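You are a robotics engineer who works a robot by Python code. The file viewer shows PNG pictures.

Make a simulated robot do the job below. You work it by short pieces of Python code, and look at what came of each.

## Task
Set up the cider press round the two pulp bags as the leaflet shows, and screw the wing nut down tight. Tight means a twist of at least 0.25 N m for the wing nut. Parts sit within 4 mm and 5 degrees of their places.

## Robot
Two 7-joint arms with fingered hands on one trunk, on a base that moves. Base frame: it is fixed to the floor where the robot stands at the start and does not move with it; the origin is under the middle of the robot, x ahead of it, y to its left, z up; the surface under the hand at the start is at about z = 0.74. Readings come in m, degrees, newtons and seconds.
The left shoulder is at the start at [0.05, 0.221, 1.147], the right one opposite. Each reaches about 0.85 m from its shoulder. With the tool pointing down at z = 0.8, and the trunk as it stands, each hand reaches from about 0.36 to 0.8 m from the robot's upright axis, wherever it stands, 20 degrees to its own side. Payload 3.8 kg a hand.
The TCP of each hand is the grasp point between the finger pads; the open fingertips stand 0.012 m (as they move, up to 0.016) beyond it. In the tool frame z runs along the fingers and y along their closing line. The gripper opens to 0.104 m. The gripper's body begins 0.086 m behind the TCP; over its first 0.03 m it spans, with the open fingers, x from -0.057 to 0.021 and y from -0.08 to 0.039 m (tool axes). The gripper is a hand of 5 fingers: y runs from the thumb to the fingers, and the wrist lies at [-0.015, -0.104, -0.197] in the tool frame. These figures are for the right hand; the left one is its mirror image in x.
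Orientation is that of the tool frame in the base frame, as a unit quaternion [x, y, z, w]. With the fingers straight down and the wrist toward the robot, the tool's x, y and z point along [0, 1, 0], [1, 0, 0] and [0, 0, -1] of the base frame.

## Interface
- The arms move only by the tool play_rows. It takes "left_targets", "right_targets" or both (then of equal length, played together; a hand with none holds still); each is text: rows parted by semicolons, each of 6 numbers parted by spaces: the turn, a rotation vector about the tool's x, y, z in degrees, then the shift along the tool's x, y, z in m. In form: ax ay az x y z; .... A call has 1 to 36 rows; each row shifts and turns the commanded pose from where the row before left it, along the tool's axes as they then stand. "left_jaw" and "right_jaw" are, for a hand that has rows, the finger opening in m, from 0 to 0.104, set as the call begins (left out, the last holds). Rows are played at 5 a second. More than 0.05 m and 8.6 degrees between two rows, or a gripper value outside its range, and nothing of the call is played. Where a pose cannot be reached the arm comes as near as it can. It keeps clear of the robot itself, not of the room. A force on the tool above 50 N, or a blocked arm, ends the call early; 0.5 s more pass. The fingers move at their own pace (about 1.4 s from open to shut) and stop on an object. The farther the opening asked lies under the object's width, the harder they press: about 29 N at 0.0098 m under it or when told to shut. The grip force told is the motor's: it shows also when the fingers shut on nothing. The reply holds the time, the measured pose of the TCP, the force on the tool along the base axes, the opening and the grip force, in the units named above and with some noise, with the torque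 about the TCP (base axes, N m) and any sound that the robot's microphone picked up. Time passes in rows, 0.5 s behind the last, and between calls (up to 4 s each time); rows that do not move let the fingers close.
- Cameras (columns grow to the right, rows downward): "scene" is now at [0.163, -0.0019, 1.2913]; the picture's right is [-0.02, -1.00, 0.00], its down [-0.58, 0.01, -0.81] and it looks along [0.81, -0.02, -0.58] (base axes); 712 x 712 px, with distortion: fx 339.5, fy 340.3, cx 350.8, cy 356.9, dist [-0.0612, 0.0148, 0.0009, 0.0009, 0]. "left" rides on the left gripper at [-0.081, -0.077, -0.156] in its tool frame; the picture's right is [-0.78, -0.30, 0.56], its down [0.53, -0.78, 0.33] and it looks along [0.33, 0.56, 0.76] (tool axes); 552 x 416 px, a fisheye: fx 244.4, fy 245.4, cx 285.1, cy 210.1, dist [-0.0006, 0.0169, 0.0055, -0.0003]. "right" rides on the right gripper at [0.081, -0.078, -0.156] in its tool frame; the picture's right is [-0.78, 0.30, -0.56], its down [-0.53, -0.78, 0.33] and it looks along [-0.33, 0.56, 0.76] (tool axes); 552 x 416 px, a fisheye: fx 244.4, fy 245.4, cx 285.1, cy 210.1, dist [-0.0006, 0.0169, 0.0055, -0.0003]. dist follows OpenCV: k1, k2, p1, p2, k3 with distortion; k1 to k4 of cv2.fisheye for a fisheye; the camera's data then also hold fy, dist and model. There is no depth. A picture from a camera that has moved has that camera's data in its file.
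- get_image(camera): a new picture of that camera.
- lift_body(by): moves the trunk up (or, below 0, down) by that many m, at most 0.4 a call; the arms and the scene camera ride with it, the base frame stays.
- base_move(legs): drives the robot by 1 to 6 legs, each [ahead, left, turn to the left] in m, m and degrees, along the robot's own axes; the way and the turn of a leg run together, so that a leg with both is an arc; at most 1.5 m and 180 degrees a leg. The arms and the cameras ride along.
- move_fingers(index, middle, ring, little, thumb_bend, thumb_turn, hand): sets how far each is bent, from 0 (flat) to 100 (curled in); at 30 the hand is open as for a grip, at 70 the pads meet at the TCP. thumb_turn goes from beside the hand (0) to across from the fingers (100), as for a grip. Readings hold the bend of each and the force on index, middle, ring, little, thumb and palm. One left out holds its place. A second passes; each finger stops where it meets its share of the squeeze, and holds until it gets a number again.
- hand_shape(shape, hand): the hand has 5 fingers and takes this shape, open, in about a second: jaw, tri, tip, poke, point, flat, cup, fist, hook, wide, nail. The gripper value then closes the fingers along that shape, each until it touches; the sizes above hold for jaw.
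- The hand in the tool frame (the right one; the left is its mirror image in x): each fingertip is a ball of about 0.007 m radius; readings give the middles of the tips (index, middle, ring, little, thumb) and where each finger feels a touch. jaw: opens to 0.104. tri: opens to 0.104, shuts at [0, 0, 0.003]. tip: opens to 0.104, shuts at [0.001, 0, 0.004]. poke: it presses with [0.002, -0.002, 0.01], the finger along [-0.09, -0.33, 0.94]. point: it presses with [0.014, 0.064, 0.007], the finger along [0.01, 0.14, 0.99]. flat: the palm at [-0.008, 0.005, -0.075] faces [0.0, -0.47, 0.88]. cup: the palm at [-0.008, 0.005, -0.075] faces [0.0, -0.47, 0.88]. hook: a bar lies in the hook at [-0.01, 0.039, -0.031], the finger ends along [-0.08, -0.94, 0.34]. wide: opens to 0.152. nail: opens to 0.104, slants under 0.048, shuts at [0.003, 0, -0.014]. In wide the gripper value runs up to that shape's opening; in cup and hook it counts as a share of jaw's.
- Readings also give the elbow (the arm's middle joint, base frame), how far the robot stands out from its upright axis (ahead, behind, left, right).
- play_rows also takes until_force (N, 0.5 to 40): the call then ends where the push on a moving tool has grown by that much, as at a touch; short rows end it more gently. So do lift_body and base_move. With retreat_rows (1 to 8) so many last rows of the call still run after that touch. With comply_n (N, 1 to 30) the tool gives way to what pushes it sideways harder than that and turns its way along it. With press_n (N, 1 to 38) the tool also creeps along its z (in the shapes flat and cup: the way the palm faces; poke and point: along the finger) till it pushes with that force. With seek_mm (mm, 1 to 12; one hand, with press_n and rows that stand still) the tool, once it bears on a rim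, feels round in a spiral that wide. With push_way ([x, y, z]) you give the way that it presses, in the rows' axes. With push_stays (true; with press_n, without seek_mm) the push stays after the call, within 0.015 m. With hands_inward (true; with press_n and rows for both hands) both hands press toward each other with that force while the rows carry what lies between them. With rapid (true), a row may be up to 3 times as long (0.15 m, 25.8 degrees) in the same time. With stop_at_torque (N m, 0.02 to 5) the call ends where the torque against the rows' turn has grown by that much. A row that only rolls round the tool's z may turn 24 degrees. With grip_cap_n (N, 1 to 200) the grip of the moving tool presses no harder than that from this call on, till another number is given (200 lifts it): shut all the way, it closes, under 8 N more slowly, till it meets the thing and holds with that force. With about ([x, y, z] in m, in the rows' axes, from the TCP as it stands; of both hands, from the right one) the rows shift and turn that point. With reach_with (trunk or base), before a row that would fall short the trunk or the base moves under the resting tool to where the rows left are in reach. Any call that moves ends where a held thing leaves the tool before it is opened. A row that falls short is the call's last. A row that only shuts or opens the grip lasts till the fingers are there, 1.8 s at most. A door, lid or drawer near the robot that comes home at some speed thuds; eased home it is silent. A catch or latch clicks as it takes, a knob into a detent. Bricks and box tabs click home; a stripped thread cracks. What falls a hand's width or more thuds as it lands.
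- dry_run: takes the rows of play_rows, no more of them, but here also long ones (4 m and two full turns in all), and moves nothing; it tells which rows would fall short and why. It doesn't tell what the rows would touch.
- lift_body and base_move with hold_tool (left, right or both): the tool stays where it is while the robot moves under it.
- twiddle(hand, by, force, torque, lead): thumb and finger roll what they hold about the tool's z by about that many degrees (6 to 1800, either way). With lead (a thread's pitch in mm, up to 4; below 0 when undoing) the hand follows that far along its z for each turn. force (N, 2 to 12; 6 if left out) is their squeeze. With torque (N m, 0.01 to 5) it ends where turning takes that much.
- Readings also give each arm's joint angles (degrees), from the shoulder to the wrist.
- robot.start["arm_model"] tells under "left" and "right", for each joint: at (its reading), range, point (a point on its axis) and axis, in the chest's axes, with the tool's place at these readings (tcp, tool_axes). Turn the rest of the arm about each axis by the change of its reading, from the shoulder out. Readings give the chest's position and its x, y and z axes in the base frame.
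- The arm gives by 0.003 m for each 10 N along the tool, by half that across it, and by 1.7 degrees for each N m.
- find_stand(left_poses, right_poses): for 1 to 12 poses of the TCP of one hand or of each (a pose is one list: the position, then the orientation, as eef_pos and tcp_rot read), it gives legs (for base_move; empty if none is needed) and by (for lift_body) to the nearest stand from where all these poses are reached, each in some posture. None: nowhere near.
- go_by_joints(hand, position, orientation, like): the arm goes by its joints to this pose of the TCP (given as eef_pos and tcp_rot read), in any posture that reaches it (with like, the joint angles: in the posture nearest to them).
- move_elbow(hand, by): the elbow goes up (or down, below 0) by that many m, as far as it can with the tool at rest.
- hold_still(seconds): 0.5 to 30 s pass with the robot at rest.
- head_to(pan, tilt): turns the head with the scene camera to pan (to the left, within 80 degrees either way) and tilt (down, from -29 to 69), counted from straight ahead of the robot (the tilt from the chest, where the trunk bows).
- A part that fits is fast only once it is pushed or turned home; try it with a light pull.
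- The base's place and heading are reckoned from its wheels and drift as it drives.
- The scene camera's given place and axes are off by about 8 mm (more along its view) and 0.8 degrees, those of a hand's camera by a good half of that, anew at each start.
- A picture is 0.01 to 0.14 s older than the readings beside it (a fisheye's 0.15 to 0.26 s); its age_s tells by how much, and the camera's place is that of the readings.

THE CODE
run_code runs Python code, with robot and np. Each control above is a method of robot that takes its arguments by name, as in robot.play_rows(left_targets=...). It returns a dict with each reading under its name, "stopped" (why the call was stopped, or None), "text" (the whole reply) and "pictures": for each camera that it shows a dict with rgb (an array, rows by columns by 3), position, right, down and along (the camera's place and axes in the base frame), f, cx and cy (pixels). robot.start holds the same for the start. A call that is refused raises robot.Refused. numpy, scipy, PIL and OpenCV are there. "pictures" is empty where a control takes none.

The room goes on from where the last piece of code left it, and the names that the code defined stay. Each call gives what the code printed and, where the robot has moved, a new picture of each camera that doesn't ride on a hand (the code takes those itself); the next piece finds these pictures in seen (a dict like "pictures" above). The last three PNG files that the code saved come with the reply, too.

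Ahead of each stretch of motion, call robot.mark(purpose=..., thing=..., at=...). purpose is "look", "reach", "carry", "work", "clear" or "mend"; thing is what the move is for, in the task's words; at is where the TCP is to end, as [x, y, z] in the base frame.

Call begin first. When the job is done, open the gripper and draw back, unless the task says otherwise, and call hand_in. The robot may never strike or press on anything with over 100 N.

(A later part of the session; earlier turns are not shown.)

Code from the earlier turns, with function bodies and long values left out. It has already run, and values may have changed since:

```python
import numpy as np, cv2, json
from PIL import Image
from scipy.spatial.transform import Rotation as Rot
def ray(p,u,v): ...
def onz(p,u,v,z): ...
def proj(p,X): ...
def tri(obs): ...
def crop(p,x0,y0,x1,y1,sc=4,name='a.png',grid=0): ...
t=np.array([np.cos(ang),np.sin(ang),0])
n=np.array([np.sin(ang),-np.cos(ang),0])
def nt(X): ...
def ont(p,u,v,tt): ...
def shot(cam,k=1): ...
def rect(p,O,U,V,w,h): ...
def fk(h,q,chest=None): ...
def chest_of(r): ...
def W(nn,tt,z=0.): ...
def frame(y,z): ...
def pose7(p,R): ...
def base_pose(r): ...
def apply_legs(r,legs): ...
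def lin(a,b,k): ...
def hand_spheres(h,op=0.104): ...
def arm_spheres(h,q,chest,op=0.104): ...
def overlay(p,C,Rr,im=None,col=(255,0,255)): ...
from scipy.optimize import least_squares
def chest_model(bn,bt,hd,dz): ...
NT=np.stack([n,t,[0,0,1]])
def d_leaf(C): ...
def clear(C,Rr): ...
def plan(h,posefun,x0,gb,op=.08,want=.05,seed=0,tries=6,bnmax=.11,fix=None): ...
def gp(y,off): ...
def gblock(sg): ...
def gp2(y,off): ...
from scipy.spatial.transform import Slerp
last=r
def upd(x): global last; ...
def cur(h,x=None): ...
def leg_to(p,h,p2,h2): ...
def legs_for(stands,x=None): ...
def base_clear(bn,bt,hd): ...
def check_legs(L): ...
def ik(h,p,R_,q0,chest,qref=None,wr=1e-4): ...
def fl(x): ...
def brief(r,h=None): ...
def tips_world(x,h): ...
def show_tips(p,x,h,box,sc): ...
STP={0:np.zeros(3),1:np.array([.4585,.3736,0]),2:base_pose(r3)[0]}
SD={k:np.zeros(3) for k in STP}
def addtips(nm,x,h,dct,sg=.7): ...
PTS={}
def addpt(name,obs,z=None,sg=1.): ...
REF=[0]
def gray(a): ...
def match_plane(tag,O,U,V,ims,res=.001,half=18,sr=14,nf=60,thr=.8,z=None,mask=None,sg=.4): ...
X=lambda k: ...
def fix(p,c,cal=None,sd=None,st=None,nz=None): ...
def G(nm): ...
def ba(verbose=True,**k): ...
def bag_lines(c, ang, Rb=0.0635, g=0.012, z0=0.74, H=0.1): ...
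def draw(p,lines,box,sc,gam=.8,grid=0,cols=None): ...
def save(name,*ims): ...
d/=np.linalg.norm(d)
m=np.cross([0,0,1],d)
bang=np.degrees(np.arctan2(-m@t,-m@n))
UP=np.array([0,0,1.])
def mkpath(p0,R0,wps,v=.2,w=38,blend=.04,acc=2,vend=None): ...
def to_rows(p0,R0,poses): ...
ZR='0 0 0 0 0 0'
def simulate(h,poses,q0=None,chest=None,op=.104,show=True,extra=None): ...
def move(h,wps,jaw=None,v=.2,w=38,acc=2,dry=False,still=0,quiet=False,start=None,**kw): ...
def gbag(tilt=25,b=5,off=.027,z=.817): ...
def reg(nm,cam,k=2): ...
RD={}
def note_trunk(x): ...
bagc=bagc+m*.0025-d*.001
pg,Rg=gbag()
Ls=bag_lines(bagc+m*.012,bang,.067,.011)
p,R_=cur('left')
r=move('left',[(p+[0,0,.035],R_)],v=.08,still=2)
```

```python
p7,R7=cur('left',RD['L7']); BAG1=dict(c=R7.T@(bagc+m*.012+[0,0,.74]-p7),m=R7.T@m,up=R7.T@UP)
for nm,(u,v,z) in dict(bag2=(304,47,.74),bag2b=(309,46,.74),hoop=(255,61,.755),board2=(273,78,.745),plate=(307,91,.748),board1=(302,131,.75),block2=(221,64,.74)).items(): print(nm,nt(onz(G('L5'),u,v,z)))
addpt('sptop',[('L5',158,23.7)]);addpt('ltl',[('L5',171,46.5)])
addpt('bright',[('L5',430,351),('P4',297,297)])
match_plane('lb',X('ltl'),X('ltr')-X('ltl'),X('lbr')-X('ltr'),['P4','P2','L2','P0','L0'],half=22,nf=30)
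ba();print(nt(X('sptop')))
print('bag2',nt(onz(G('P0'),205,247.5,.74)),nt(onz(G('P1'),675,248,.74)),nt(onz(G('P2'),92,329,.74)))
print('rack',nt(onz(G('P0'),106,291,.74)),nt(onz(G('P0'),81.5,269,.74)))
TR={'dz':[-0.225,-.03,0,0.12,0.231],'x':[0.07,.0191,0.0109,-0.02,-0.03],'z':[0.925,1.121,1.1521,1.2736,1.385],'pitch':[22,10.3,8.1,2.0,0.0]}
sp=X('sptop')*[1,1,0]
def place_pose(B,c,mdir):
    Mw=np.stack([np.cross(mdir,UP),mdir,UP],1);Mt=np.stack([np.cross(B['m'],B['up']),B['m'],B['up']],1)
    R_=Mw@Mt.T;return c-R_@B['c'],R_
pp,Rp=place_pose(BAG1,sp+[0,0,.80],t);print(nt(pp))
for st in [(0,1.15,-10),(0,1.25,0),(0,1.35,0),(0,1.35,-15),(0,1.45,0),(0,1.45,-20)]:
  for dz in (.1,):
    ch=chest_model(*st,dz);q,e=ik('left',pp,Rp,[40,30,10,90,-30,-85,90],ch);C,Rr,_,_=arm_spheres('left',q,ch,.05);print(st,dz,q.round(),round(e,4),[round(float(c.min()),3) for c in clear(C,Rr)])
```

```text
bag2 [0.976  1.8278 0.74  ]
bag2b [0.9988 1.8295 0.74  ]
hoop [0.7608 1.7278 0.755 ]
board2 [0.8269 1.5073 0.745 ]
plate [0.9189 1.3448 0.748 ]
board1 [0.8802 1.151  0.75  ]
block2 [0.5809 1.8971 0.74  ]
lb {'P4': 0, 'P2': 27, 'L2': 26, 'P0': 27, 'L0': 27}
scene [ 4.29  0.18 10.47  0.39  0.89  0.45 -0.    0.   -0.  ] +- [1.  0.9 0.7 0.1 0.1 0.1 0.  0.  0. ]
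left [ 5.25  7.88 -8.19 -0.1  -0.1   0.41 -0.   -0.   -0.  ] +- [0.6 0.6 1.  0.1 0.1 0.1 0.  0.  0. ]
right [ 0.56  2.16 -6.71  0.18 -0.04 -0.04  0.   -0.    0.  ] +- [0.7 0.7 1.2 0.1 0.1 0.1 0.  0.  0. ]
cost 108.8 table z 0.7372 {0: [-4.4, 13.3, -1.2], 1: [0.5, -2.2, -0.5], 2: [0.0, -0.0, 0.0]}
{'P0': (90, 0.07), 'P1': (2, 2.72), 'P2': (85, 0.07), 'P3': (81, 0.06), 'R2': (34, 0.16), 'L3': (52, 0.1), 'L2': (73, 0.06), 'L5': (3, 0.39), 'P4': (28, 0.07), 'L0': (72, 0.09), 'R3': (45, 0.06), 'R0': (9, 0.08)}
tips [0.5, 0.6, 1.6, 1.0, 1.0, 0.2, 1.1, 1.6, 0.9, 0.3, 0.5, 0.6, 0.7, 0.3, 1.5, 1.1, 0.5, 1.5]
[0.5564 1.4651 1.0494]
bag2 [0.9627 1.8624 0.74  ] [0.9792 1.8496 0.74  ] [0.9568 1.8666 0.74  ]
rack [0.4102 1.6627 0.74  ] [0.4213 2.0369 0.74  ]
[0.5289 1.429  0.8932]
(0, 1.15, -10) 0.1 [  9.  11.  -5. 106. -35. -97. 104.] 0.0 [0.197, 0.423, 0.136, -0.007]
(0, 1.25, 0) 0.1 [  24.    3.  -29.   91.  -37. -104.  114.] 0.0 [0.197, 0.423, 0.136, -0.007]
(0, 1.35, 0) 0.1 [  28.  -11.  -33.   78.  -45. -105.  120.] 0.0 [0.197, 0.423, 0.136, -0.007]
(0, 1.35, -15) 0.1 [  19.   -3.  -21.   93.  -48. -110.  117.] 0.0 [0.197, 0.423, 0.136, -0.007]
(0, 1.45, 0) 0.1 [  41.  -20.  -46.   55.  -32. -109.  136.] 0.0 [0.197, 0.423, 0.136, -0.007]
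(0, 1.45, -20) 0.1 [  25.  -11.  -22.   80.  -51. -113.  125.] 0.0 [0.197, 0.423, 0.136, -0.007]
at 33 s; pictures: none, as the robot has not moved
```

```python
robot.mark(purpose='carry',thing='pulp bag',at=fl(pp))
r=upd(robot.lift_body(by=0.18));note_trunk(r);brief(r,'left')
def rel_pose(p,R_,stand,x=None):
    """pose that the tool must have now so that it is (p,R_) after driving to stand"""
    b,h=base_pose(last if x is None else x);Rz=Rot.from_euler('z',h-(stand[2]-44),degrees=True).as_matrix()
    return b+Rz@(p-W(stand[0],stand[1])),Rz@R_
ST=(0.0,1.18,-8)
pc,Rc=rel_pose(W(.49,1.34,1.02),Rp,ST);print(nt(pc))
p0,R0=cur('left')
wps=[(W(.76,.62,1.05),Slerp([0,1],Rot.from_matrix([R0,Rc]))(.4).as_matrix()),(pc,Rc)]
Q=simulate('left',mkpath(p0,R0,wps),op=.05)
r=move('left',wps,v=.17)
L=legs_for([(-0.08,0.6,-15),(-0.08,1.0,-8),ST]);check_legs(L)
```

```text
t 35.5 stopped None base [0.0358 0.4773] -30.200000000000003 chest [0.3529, 0.3436, 1.3028]
left nt [0.8426 0.8113 1.0454] F [0.9, -1.0, -5.6] M [0.09, 0.13, 0.01] w 0.0399 g 27.8 [14.3, 11.6, 4.1, 0.0, 24.6, 0.0] q [65.1, 29.7, 10.2, 26.4, -42.2, -81.0, 112.2]
  * left_touch [[-0.0087, 0.0247, 0.0046], [0.0082, 0.0229, 0.003], [0.0319, 0.0123, -0.0342], None, [-0.0014, -0.0294, 0.0043]]
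[0.5499 0.4403 1.02  ]
sim 15 rows; end q [  15.   -3.  -20.  109.  -51. -113.  100.] err 0.0 clear leaf/wall/table/spindle [0.08  0.096 0.233 0.681]
t 39.6 stopped None base [0.0358 0.4773] -30.200000000000003 chest [0.3534, 0.3443, 1.3038]
left nt [0.5465 0.4449 1.0218] F [0.2, -0.7, -6.7] M [0.15, 0.07, -0.03] w 0.0398 g 28.0 [13.5, 11.8, 4.2, 0.1, 24.3, 0.1] q [14.6, -2.0, -19.9, 110.6, -50.4, -113.6, 99.7]
  * left_touch [[-0.0083, 0.0245, 0.0035], [0.0087, 0.0225, 0.0036], [0.0316, 0.0121, -0.0345], None, [-0.0012, -0.0294, 0.0044]]
  * left joints allow a turn about the tool's z of [360.0, -10.0]
   off target mm [-3.4  4.6  1.8] deg 0.16
0 0 [0.0358 0.4773] -30.2 [0.107  0.0614 1.3369]
0 0.2 [0.0153 0.5042] -27.2 [0.0873 0.0878 1.3203]
0 0.4 [-0.0066  0.53  ] -24.1 [0.0735 0.1125 1.3064]
0 0.6 [-0.0298  0.5546] -21.1 [0.0693 0.1381 1.2953]
0 0.8 [-0.0543  0.578 ] -18.0 [0.0751 0.1655 1.2871]
0 1 [-0.08  0.6 ] -15.0 [0.0904 0.1944 1.2767]
1 0 [-0.08  0.6 ] -15.0 [0.0904 0.1944 1.2767]
1 0.2 [-0.0761  0.68  ] -13.6 [0.0742 0.2404 1.1978]
1 0.4 [-0.0741  0.76  ] -12.2 [0.0866 0.2982 1.1176]
1 0.6 [-0.0741  0.84  ] -10.8 [0.104  0.3637 1.0363]
1 0.8 [-0.0761  0.92  ] -9.4 [0.1191 0.4345 0.9554]
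1 1 [-0.08  1.  ] -8.0 [0.1342 0.5088 0.8756]
2 0 [-0.08  1.  ] -8.0 [0.1342 0.5088 0.8756]
2 0.2 [-0.064  1.036] -8.0 [0.1305 0.5356 0.8368]
2 0.4 [-0.048  1.072] -8.0 [0.132  0.5635 0.7981]
2 0.6 [-0.032  1.108] -8.0 [0.1386 0.5924 0.7594]
2 0.8 [-0.016  1.144] -8.0 [0.1501 0.6222 0.7208]
2 1 [-0.    1.18] -8.0 [0.1658 0.6528 0.6822]
at 40 s; pictures: scene
```

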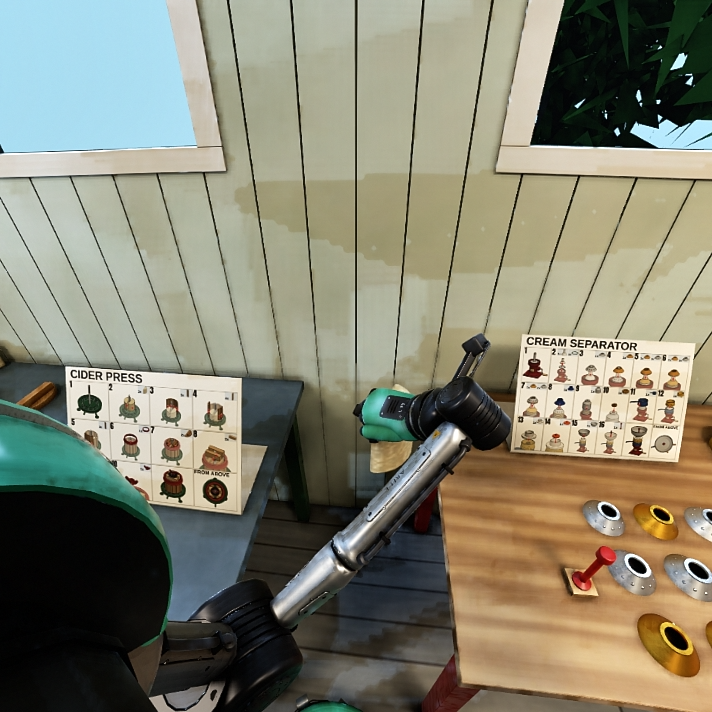

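```python
reg('P6','scene')
r=upd(robot.base_move(legs=L))
r=upd(robot.head_to(pan=22,tilt=42));brief(r)
def newstand():
    k=max(STP)+1;STP[k]=base_pose(last)[0];SD[k]=np.zeros(3);REF[0]=k
newstand()
reg('P7','scene',3);reg('L9','left',4);reg('R9','right',4)
save('a.png',draw(G('L9'),[],(0,0,552,416),1.7),draw(G('R9'),[],(0,0,552,416),1.7))
```

```text
t 46.7 stopped None base [-0.0103  1.1944] -7.700000000000003 chest [0.8075, 0.8861, 1.3039]
left nt [0.4757 1.3592 1.0222] F [0.0, -0.4, -5.8] M [0.14, 0.13, 0.01] w 0.0393 g 28.0 [14.1, 11.6, 4.4, 0.1, 24.8, 0.1] q [14.7, -2.0, -19.8, 110.5, -50.4, -113.5, 99.7]
right nt [0.5241 0.8904 1.0991] F [-0.4, -0.6, 0.2] M [0.01, 0.0, 0.01] w 0.1038 g 0.1 [0.1, 0.0, 0.0, 0.1, 0.0, 0.0] q [39.1, 20.2, -11.7, 98.3, 20.2, -94.8, 13.8]
  * left_touch [[-0.0094, 0.0249, 0.0041], [0.0078, 0.023, 0.0037], [0.0322, 0.0112, -0.0343], None, [-0.001, -0.029, 0.0033]]
at 47 s; pictures: scene, a.png
```

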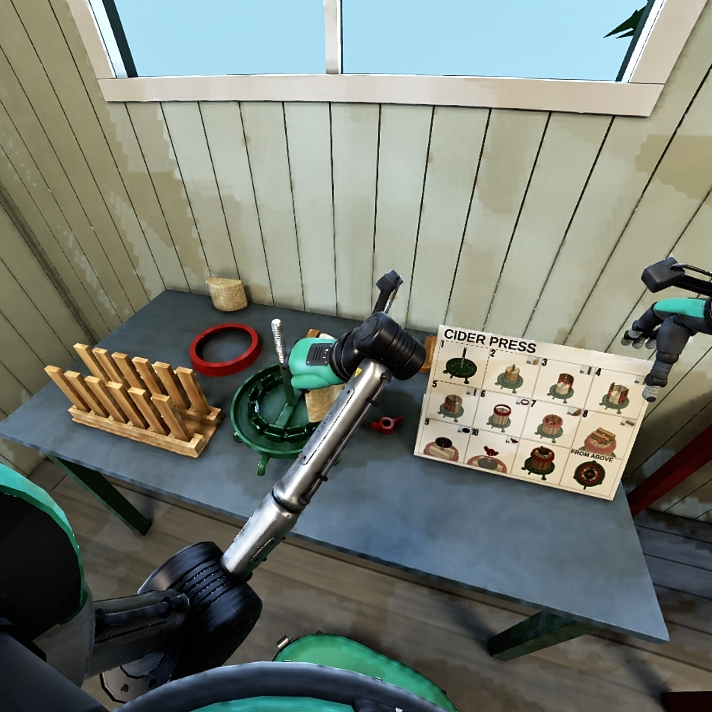

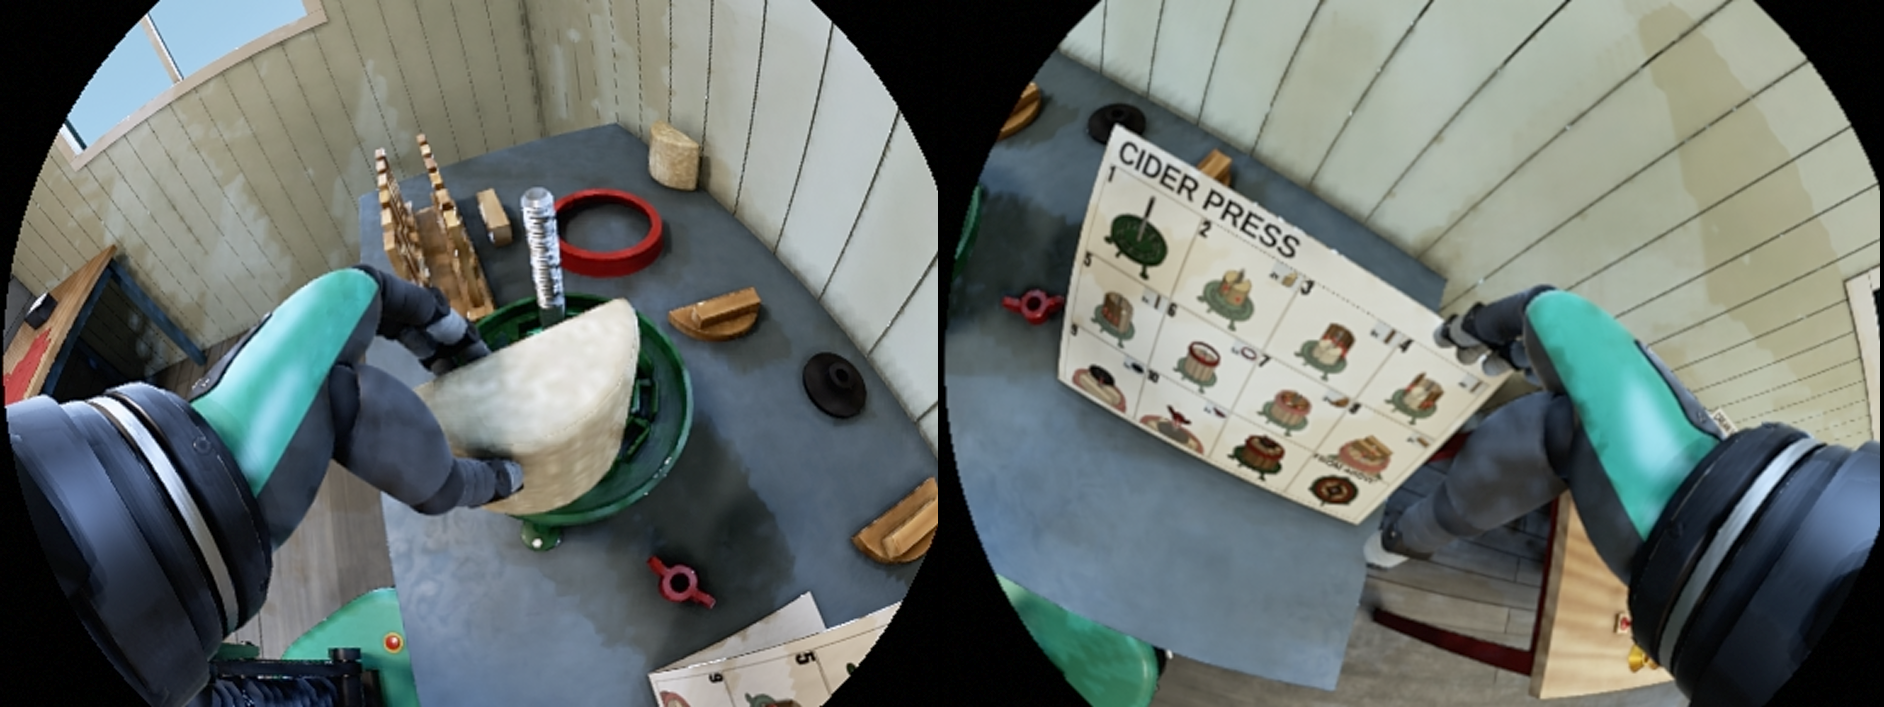

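```python
addpt('ltl',[('P7',439,324.5),('R9',103,72.5)]);addpt('lbl',[('P7',415,455),('R9',70.5,222)]);addpt('lbr',[('P7',613,500),('R9',247,308)]);addpt('bnear',[('P7',669,641),('R9',233.5,405)])
ba(False)
match_plane('ld',X('ltl'),X('ltr')-X('ltl'),X('lbr')-X('ltr'),['R9','P7','P2','L2','P0','P6'],half=22,nf=40)
ba()
save('a.png',draw(G('P7'),[],(215,305,355,485),7,grid=10,gam=.6))
save('b.png',draw(G('L9'),[],(270,95,420,335),5.5,grid=10,gam=.6))
U=X('ltr')-X('ltl');V=X('lbr')-X('ltr')
Image.fromarray(rect(G('R9'),X('ltl'),U,V,1500,1060)).save('c.png')
```

```text
ld {'R9': 0, 'P7': 40, 'P2': 40, 'L2': 38, 'P0': 40, 'P6': 35}
scene [ 4.39  0.44 10.48  0.42  0.87  0.44 -0.    0.   -0.  ] +- [0.9 0.8 0.7 0.1 0.1 0.1 0.  0.  0. ]
left [ 5.45  7.8  -8.42 -0.1  -0.12  0.42 -0.   -0.   -0.  ] +- [0.6 0.6 0.9 0.1 0.1 0.1 0.  0.  0. ]
right [ 0.44  2.08 -6.93  0.19 -0.02 -0.06  0.   -0.    0.  ] +- [0.6 0.6 1.  0.1 0.1 0.1 0.  0.  0. ]
cost 142.9 table z 0.7389 {0: [-7.9, 24.6, -1.5], 1: [-1.6, 6.6, -0.8], 2: [-2.1, 9.4, -0.3], 3: [0.0, -0.0, 0.0]}
{'P3': (81, 0.06), 'P7': (44, 0.06), 'R9': (44, 0.1), 'R2': (34, 0.15), 'L3': (52, 0.09), 'L2': (111, 0.06), 'L5': (3, 0.85), 'P4': (28, 0.07), 'L0': (72, 0.09), 'R3': (45, 0.06), 'R0': (9, 0.08), 'P6': (35, 0.06)}
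tips [0.4, 0.6, 1.8, 1.2, 1.1, 0.3, 1.2, 1.6, 0.9, 0.3, 0.5, 0.6, 0.8, 0.3, 1.6, 1.1, 0.5, 1.5]
at 47 s; pictures: a.png, b.png, c.png
```

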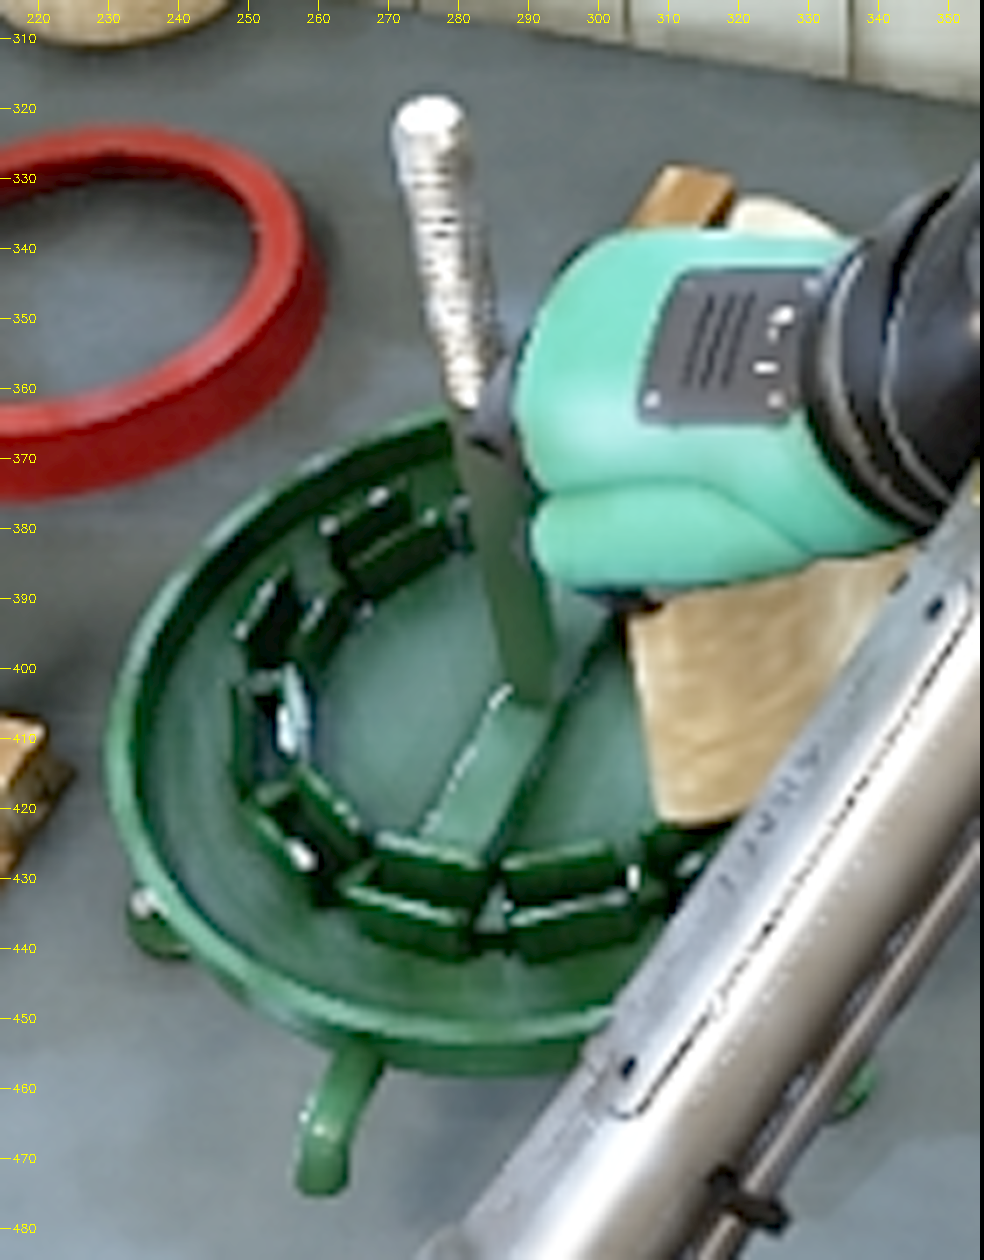

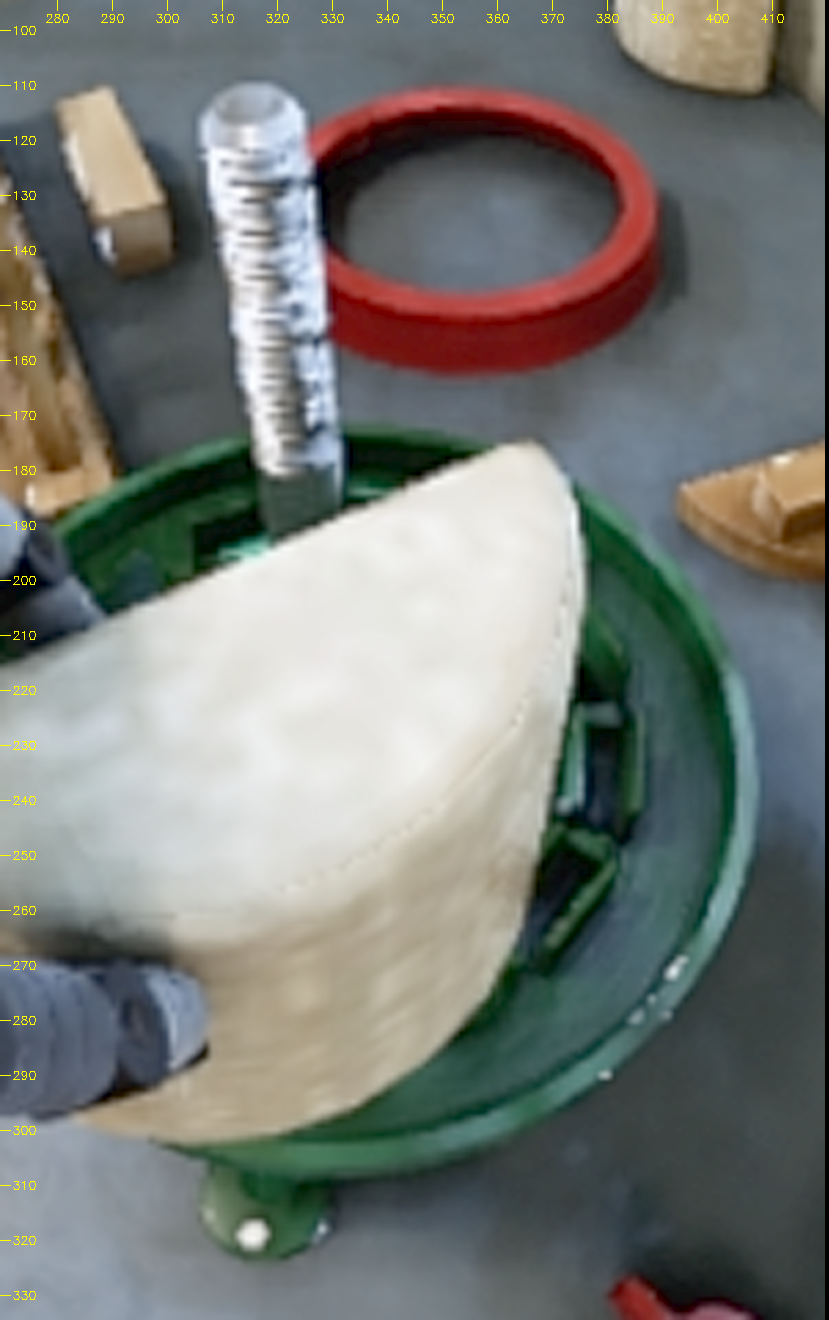

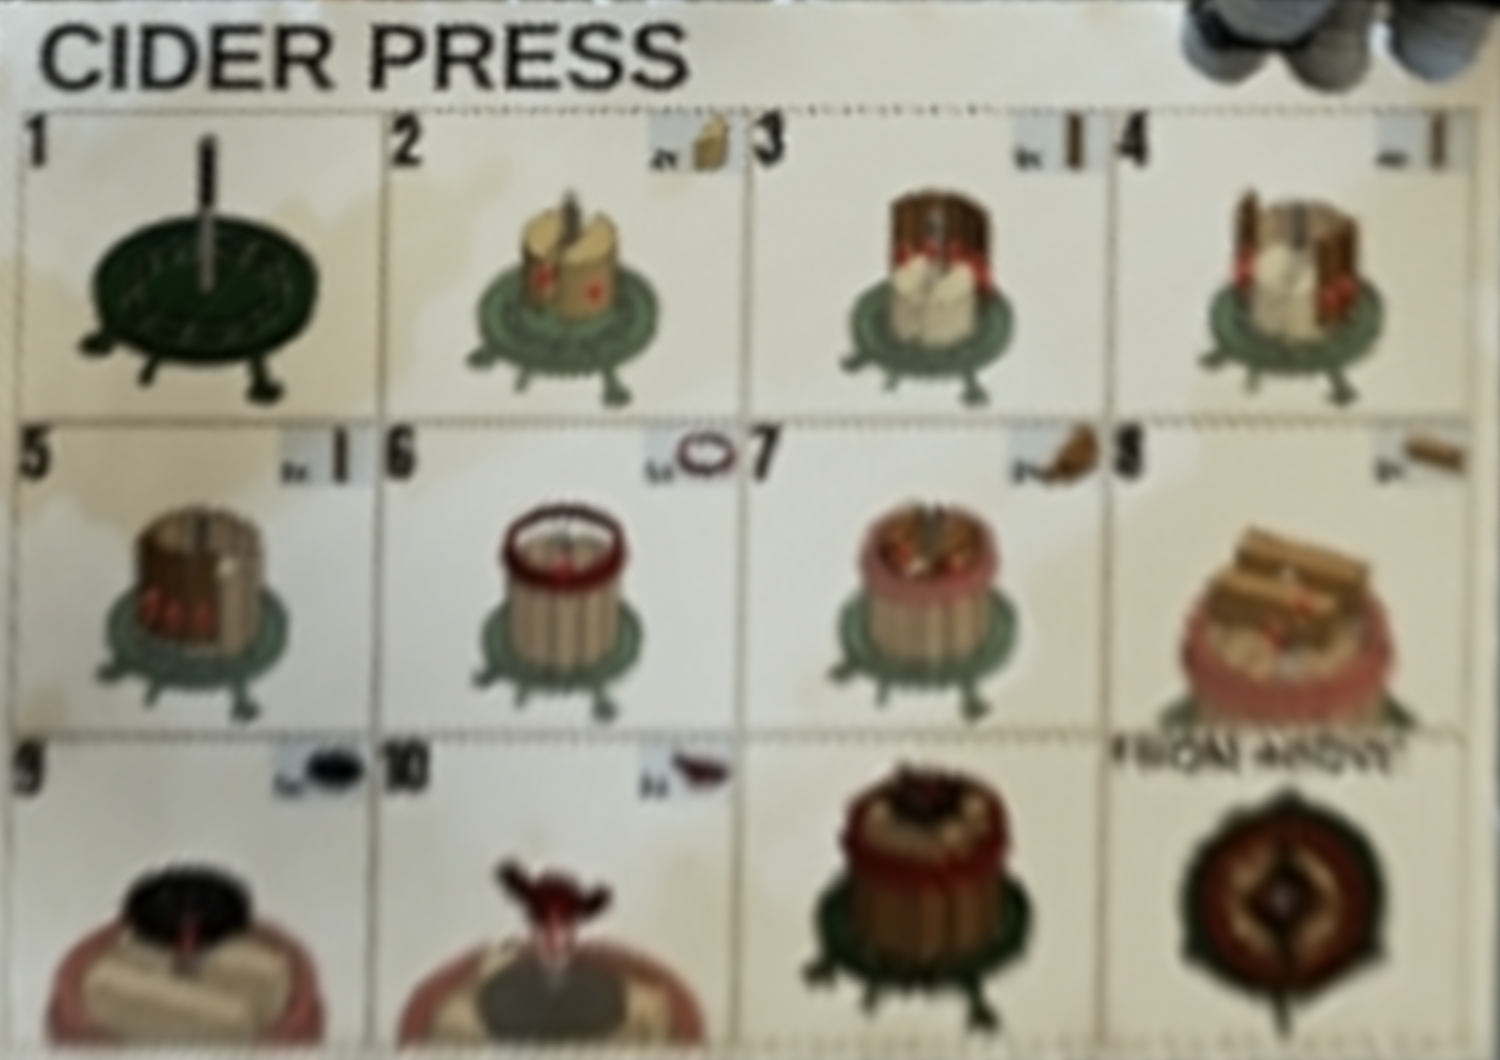

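```python
PTS['sptop']['obs']=[o for o in PTS['sptop']['obs'] if o[0]!='P1']
addpt('sptop',[('P7',275.8,321.1),('L9',315,113.4)],sg=.4)
addpt('bolt',[('L9',315.6,319),('P2',88.2,461.7),('L2',245.5,314)],sg=.7)
addpt('ltl',[('L9',382,396)])
ba(False);print(nt(X('sptop')),nt(X('bolt')),tri([(G('P7'),275.8,321.1),(G('L9'),315,113.4)]))
def circ(c,r_,z,k=60,a0=0,a1=360):
    th=np.radians(np.linspace(a0,a1,k));return c*[1,1,0]+r_*(np.outer(np.cos(th),n)+np.outer(np.sin(th),t))+[0,0,z]
def curve_res(p,L_,pts):
    uv=proj(p,L_);out=[]
    for q in pts:
        a=uv[:-1];b=uv[1:];u=np.clip(((q-a)*(b-a)).sum(1)/np.maximum(((b-a)**2).sum(1),1e-12),0,1);dd=np.linalg.norm(a+u[:,None]*(b-a)-q,axis=1);i=dd.argmin()
        out.append(dd[i]*np.sign((b-a)[i,0]*(q-a[i])[1]-(b-a)[i,1]*(q-a[i])[0]))
    return np.array(out)
rim={'P7':[(231.5,412),(235,396),(244,383),(258,371.5),(275,364),(235,428),(245,440),(262,449),(285,452),(300,450)],
     'L9':[(320,172.7),(345,173),(300,179),(385,190),(398,207),(405,232),(403,255),(392,276),(370,294),(345,303),(322,305)],
     'P2':[(90,371.5),(112,375),(121,387),(116,402),(100,420),(80,433),(55,443)]}
def f(x): return np.concatenate([curve_res(G(a),circ(W(x[0],x[1]),x[2],x[3],200),np.array(v)) for a,v in rim.items()])
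o=least_squares(f,[*nt(X('sptop'))[:2],.13,.82],x_scale=.001);print(o.x,o.fun.round(1))
sp=X('sptop')*[1,1,0]
for z in (.80,.805,.81,.815,.82): print(z,'spbase',nt(onz(G('P7'),289.3,402.3,z)-sp)[:2],'rib',[nt(onz(G('P7'),u,v,z)-sp)[:2] for u,v in [(274.5,423),(284,425.5),(286,403.5),(292.5,407)]])
```

```text
[0.5526 1.4702 1.0538] [0.4746 1.3495 0.7461] (array([1.4183, 0.6736, 1.0542]), [9.921926242527716e-05, 9.921926242489574e-05])
[0.5525 1.4707 0.1344 0.8266] [-0.4 -0.2 -0.3 -0.   0.  -0.1 -0.1 -0.1 -0.1 -0.1  1.   0.4  0.3  0.8 -0.1 -0.8  0.   0.4 -0.  -0.3  0.4 -0.4 -0.6 -0.2 -0.2  0.6  0.6  0.1]
0.8 spbase [0.0152 0.013 ] rib [array([-0.0498,  0.0239]), array([-0.0511,  0.0003]), array([0.0098, 0.0193]), array([0.0035, 0.0004])]
0.805 spbase [0.0114 0.0109] rib [array([-0.0531,  0.0217]), array([-0.0543, -0.0017]), array([0.0061, 0.0172]), array([-0.0002, -0.0016])]
0.81 spbase [0.0076 0.0087] rib [array([-0.0563,  0.0195]), array([-0.0576, -0.0038]), array([0.0024, 0.015 ]), array([-0.0039, -0.0036])]
0.815 spbase [0.0039 0.0066] rib [array([-0.0595,  0.0173]), array([-0.0608, -0.0058]), array([-0.0013,  0.0128]), array([-0.0075, -0.0057])]
0.82 spbase [0.0001 0.0045] rib [array([-0.0628,  0.015 ]), array([-0.0641, -0.0078]), array([-0.0051,  0.0106]), array([-0.0112, -0.0077])]
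at 47 s; pictures: none, as the robot has not moved
```

```python
sp=W(.5525,1.4705)
def top(nm,c,z,half,px,gam=.6,circles=(),lines=()):
    im=rect(G(nm) if isinstance(nm,str) else nm,c*[1,1,0]+half*n+half*t+[0,0,z],-2*half*t,-2*half*n,px,px)
    im=np.ascontiguousarray((255*(im/255.)**gam).astype(np.uint8));k=(px-1)/(2*half)
    def P(X_): 
        q=(np.atleast_2d(X_)-c)@NT.T;return np.stack([(half-q[:,1])*k,(half-q[:,0])*k],1)
    for r_ in circles: cv2.circle(im,(int((px-1)/2*16),)*2,int(r_*k*16),(255,0,255),1,cv2.LINE_AA,4)
    for l in lines: cv2.polylines(im,[(P(l)*16).astype(np.int32)],False,(255,0,255),1,cv2.LINE_AA,4)
    st=10 if half<.1 else 20
    for v in range(-int(half*1000)//st*st+st,int(half*1000),st):
        x=int((half-v/1000)*k);cv2.line(im,(x,0),(x,8),(255,255,0),1);cv2.line(im,(0,x),(8,x),(255,255,0),1)
        if v%(2*st)==0: cv2.putText(im,str(v),(x-10,20),0,.4,(255,255,0),1);cv2.putText(im,str(v),(10,x+4),0,.4,(255,255,0),1)
    return im
save('a.png',top('P7',sp,.825,.12,900,circles=(.07,.08,.09)),top('P2',sp,.825,.12,900,circles=(.07,.08,.09)))
save('b.png',top('L9',sp,.825,.12,900,circles=(.07,.08,.09)),top('L2',sp,.825,.12,900,circles=(.07,.08,.09)))
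```

```text
at 47 s; pictures: a.png, b.png
```

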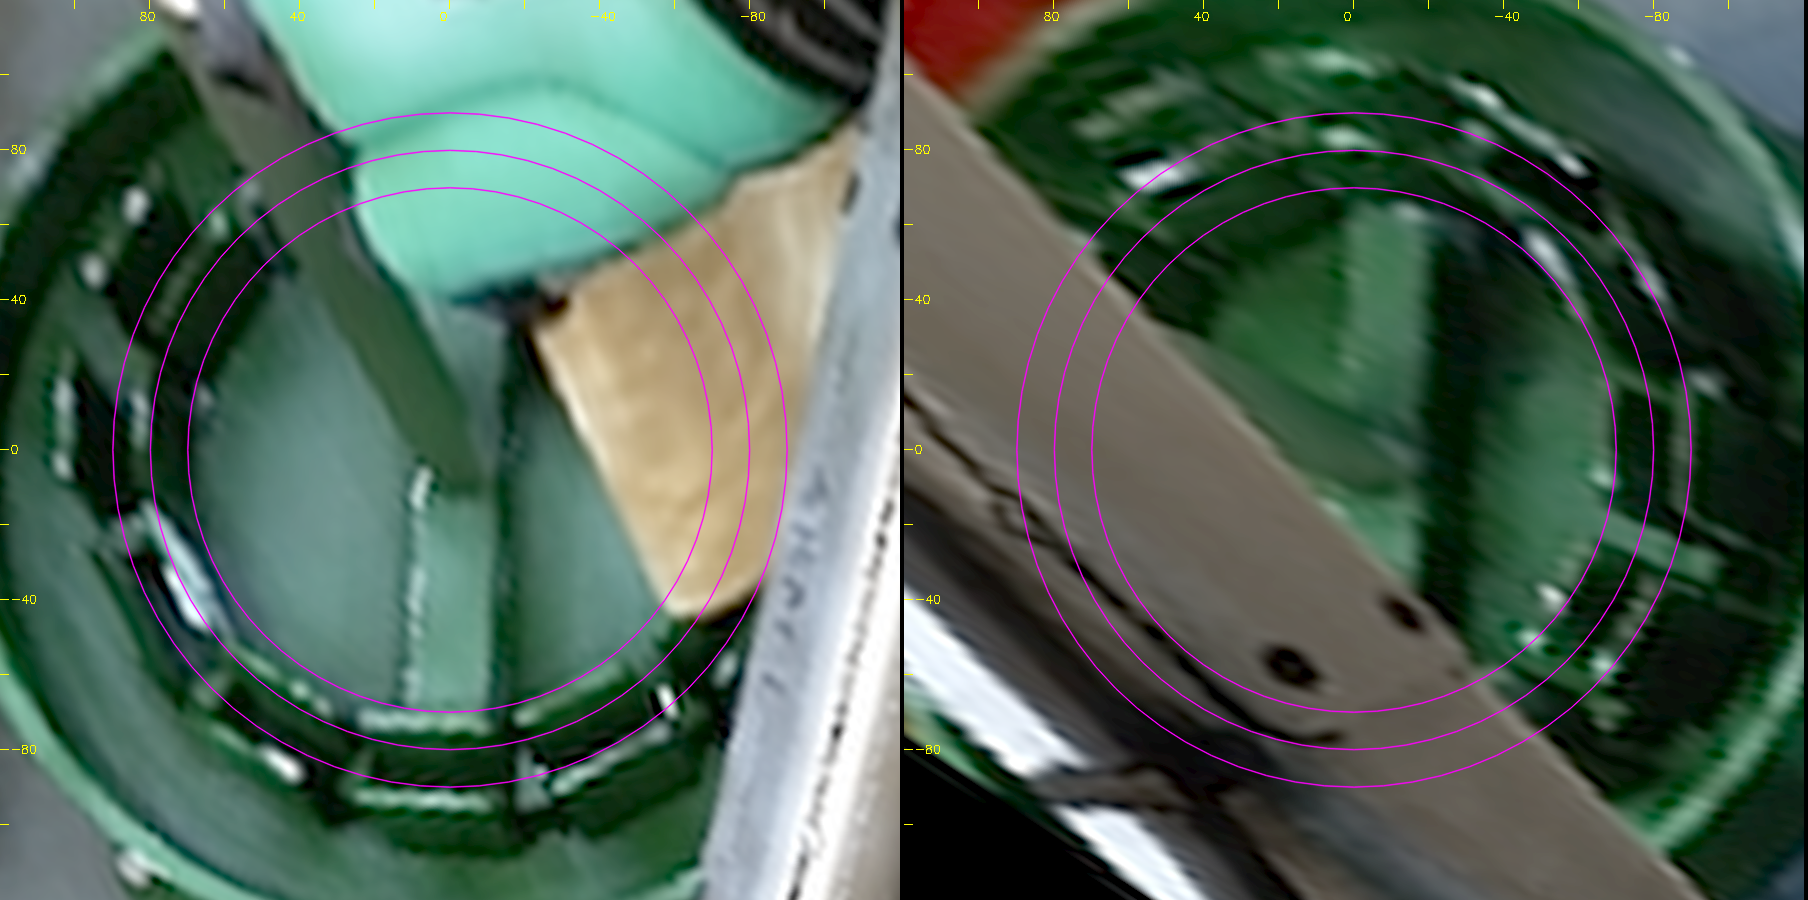

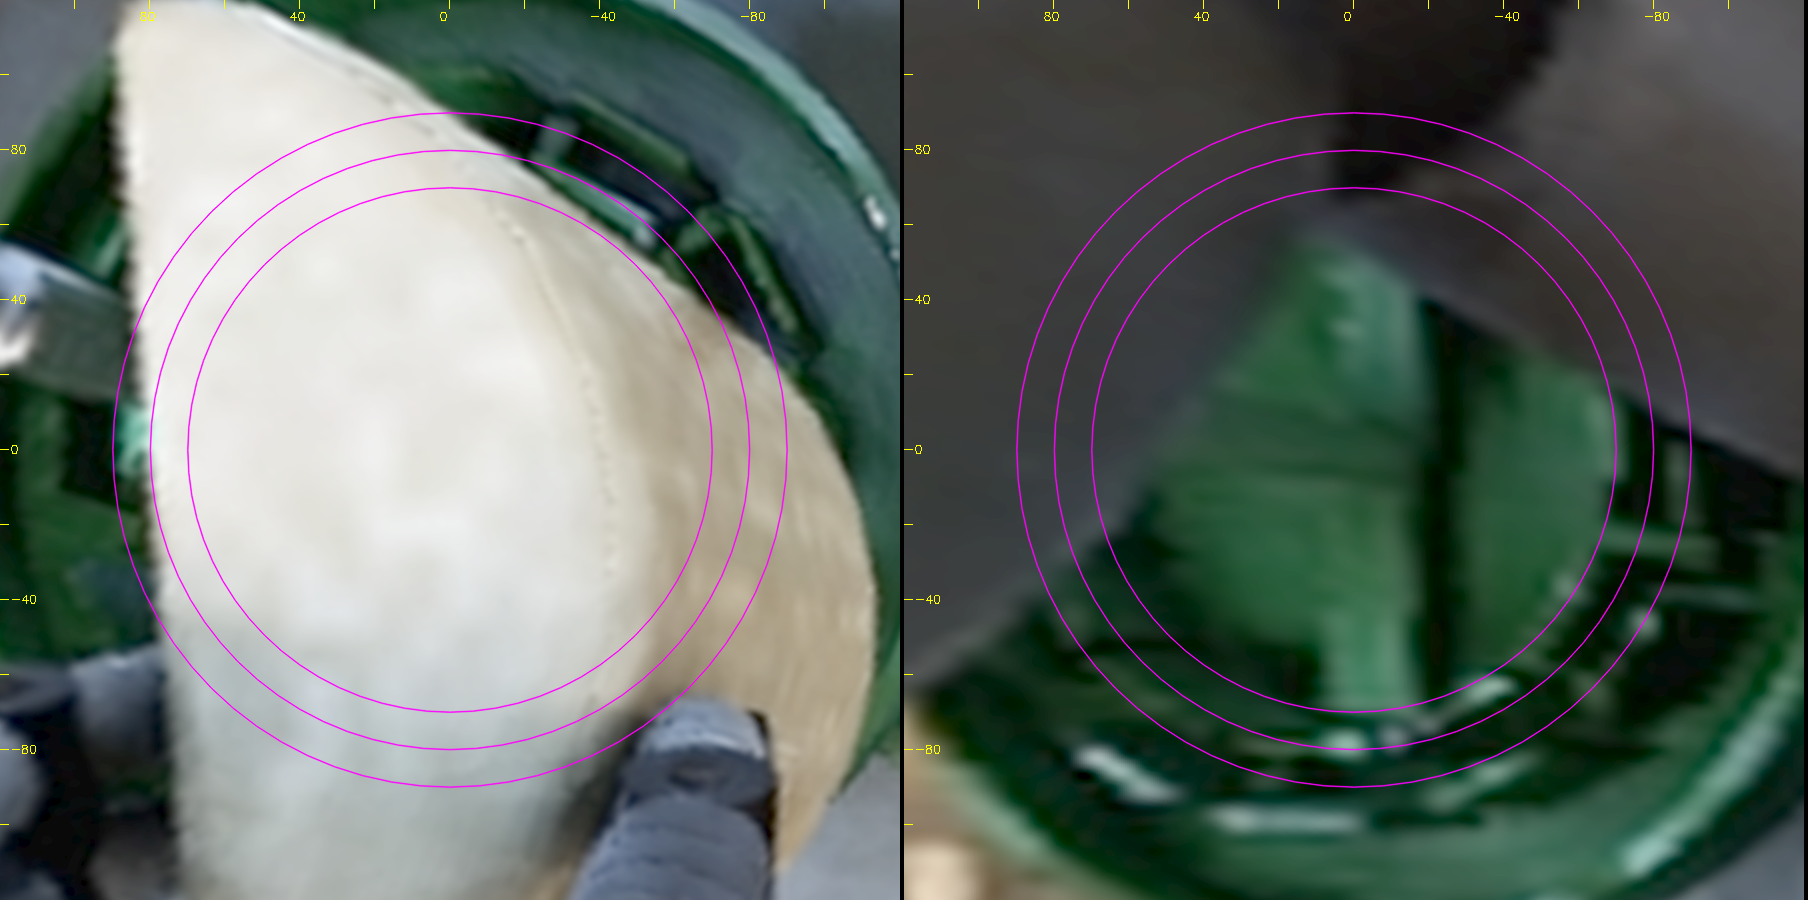

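```python
from scipy.spatial import ConvexHull
from scipy.ndimage import map_coordinates,gaussian_filter
def undist(p,uv):
    K=np.array([[p['f'],0,p['cx']],[0,p['fy'],p['cy']],[0,0,1]]);pt=np.array(uv,float).reshape(-1,1,2);dd=np.array(p['dist'],float)
    return (cv2.fisheye.undistortPoints(pt,K,dd) if len(dd)==4 else cv2.undistortPointsIter(pt,K,dd,None,None,(3,100,1e-9)))[:,0]
def hull_curve(p,P,k=4):
    C=P-p['position'];Rc=np.stack([p['right'],p['down'],p['along']],1);C=C@Rc;xy=C[:,:2]/C[:,2:];hv=ConvexHull(xy).vertices
    V=P[np.r_[hv,hv[0]]];out=[]
    for a,b in zip(V[:-1],V[1:]): out+=lin(a,b,max(2,int(np.linalg.norm(a-b)/.006)+1))[:-1]
    return np.array(out+[V[0]])
def edge_pts(p,L_,feat,sr=4,step=3,thr=4,ok=None):
    uv=proj(p,L_);s_=np.r_[0,np.cumsum(np.linalg.norm(np.diff(uv,axis=0),axis=1))];ss=np.arange(1,s_[-1]-1,step)
    q=np.stack([np.interp(ss,s_,uv[:,i]) for i in (0,1)],1);tg=np.stack([np.interp(ss+1,s_,uv[:,i])-np.interp(ss-1,s_,uv[:,i]) for i in (0,1)],1);tg/=np.linalg.norm(tg,axis=1)[:,None]
    nr=np.stack([tg[:,1],-tg[:,0]],1)
    if ((q-q.mean(0))*nr).sum()<0: nr=-nr
    o_=np.arange(-sr,sr+.01,.25);out=[]
    for a,b,c in zip(q,nr,tg):
        if ok is not None and not ok(a):continue
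        pr=np.mean([map_coordinates(feat,[a[1]+o_*b[1]+k*c[1],a[0]+o_*b[0]+k*c[0]],order=1) for k in (-1,0,1)],0);g=-np.gradient(gaussian_filter(pr,2))*4;i=g.argmax()
        if g[i]>thr and 1<i<len(o_)-2: out.append(a+b*(o_[i]+.25*.5*(g[i-1]-g[i+1])/(g[i-1]-2*g[i]+g[i+1]-1e-9)))
    return np.array(out).reshape(-1,2)
def warm(p): a=p['rgb'].astype(float);return a[...,0]-.5*a[...,2]
sph=np.array([[np.cos(a)*np.cos(b),np.sin(a)*np.cos(b),np.sin(b)] for a in np.arange(0,6.28,.524) for b in (-1.2,-.6,0,.6,1.2)]+[[0,0,1],[0,0,-1]])
def bag_pts(c,ang,Rb,g,H,rr,z0=.739):
    a0=np.arccos((g+rr)/(Rb-rr));th=np.radians(ang)+np.linspace(-a0,a0,21)
    ring=c*[1,1,0]+(Rb-rr)*(np.outer(np.cos(th),n)+np.outer(np.sin(th),t))
    P=np.vstack([ring+[0,0,z0+rr],ring+[0,0,z0+H-rr]]);return (P[:,None]+sph*rr).reshape(-1,3)
REF[0]=2;ba(False)
x=np.array([*nt(bagc+m*.012)[:2],bang,.07,.012,.105,.005])
views={'L5':lambda a:a[0]>272 and not(a[0]<322 and a[1]>283) and not(275<a[0]<310 and a[1]<222),'L3':None,'R2':lambda a:not(a[0]>176 and a[1]<108),'P4':lambda a:a[1]>305,'L6':lambda a:a[0]>304}
for it in range(3):
    E={a:edge_pts(G(a),hull_curve(G(a),bag_pts(W(*x[:2]),*x[2:])),warm(G(a)),sr=4,ok=ok) for a,ok in views.items()}
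    def f(x):
        P=bag_pts(W(*x[:2]),*x[2:]);return np.concatenate([curve_res(G(a),hull_curve(G(a),P),e) for a,e in E.items()])
    o=least_squares(f,x,x_scale=[.001,.001,1,.001,.001,.001,.001],loss='soft_l1',f_scale=.5,diff_step=1e-3,max_nfev=12);x=o.x
    print(x,np.median(abs(o.fun)),{a:len(e) for a,e in E.items()})
xb=x.copy();P=bag_pts(W(*x[:2]),*x[2:])
save('a.png',draw(G('L5'),[hull_curve(G('L5'),P)],(240,190,380,320),5),draw(G('L7'),[hull_curve(G('L7'),P)],(240,165,385,310),5),draw(G('L3'),[hull_curve(G('L3'),P)],(175,315,255,385),5))
```

```text
code35:26: RuntimeWarning: invalid value encountered in arccos
  a0=np.arccos((g+rr)/(Rb-rr));th=np.radians(ang)+np.linspace(-a0,a0,21)
Traceback (most recent call last):
  File "code35", line 36, in <module>
    o=least_squares(f,x,x_scale=[.001,.001,1,.001,.001,.001,.001],loss='soft_l1',f_scale=.5,diff_step=1e-3,max_nfev=12);x=o.x
  File "code35", line 35, in f
    P=bag_pts(W(*x[:2]),*x[2:]);return np.concatenate([curve_res(G(a),hull_curve(G(a),P),e) for a,e in E.items()])
                                                                      ~~~~~~~~~~^^^^^^^^
  File "code35", line 8, in hull_curve
    C=P-p['position'];Rc=np.stack([p['right'],p['down'],p['along']],1);C=C@Rc;xy=C[:,:2]/C[:,2:];hv=ConvexHull(xy).vertices
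                                                                                                    ~~~~~~~~~~^^^^
ValueError: Points cannot contain NaN
at 47 s; pictures: none, as the robot has not moved
```

```python
def gn(f,x0,step,prior=None,it=6,fs=.6):
    x=np.array(x0,float);step=np.array(step,float);xp=x.copy()
    for k in range(it):
        e=f(x);J=np.stack([(f(x+np.eye(len(x))[i]*step[i])-e) for i in range(len(x))],1);w=1/np.sqrt(1+(e/fs)**2)
        A=J*w[:,None];b=-e*w
        if prior is not None: A=np.vstack([A,np.diag(step/np.array(prior))]);b=np.r_[b,(xp-x)/np.array(prior)]
        dx=np.linalg.lstsq(np.vstack([A,np.eye(len(x))*1e-2]),np.r_[b,np.zeros(len(x))],rcond=None)[0];dx*=min(1,30/max(abs(dx).max(),1e-9));x=x+dx*step
        if abs(dx).max()<.1:break
    return x,f(x)
x=np.array([*nt(bagc+m*.012)[:2],bang,.07,.012,.105,.005])
for it in range(3):
    E={a:edge_pts(G(a),hull_curve(G(a),bag_pts(W(*x[:2]),*x[2:])),warm(G(a)),sr=4,ok=ok) for a,ok in views.items()}
    Gs={a:G(a) for a in E}
    def f(x):
        P=bag_pts(W(*x[:2]),*x[2:]);return np.concatenate([curve_res(Gs[a],hull_curve(Gs[a],P),e) for a,e in E.items()])
    x,e=gn(f,x,[2e-4,2e-4,.2,2e-4,2e-4,2e-4,2e-4],prior=[.01,.01,5,.003,.002,.005,.002],it=4)
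    print(x,np.median(abs(e)),{a:len(e) for a,e in E.items()})
xb=x.copy();P=bag_pts(W(*x[:2]),*x[2:])
save('a.png',draw(G('L5'),[hull_curve(G('L5'),P)],(240,190,380,320),5),draw(G('L7'),[hull_curve(G('L7'),P)],(240,165,385,310),5),draw(G('L3'),[hull_curve(G('L3'),P)],(175,315,255,385),5))
print(nt(bagc+m*.012),bang)
```

```text
[  0.8598   0.8593 -75.0967   0.0709   0.0119   0.1065   0.0082] 0.29623520480236565 {'L5': 74, 'L3': 49, 'R2': 49, 'P4': 30, 'L6': 80}
[  0.8592   0.8596 -74.3645   0.0717   0.0114   0.1062   0.0094] 0.2867956113531927 {'L5': 73, 'L3': 48, 'R2': 48, 'P4': 29, 'L6': 80}
[  0.8591   0.8597 -74.3468   0.0718   0.0114   0.1063   0.0096] 0.2804383490394381 {'L5': 73, 'L3': 48, 'R2': 48, 'P4': 29, 'L6': 80}
[0.8601 0.8567 0.    ] -77.39073095602261
at 47 s; pictures: a.png
```

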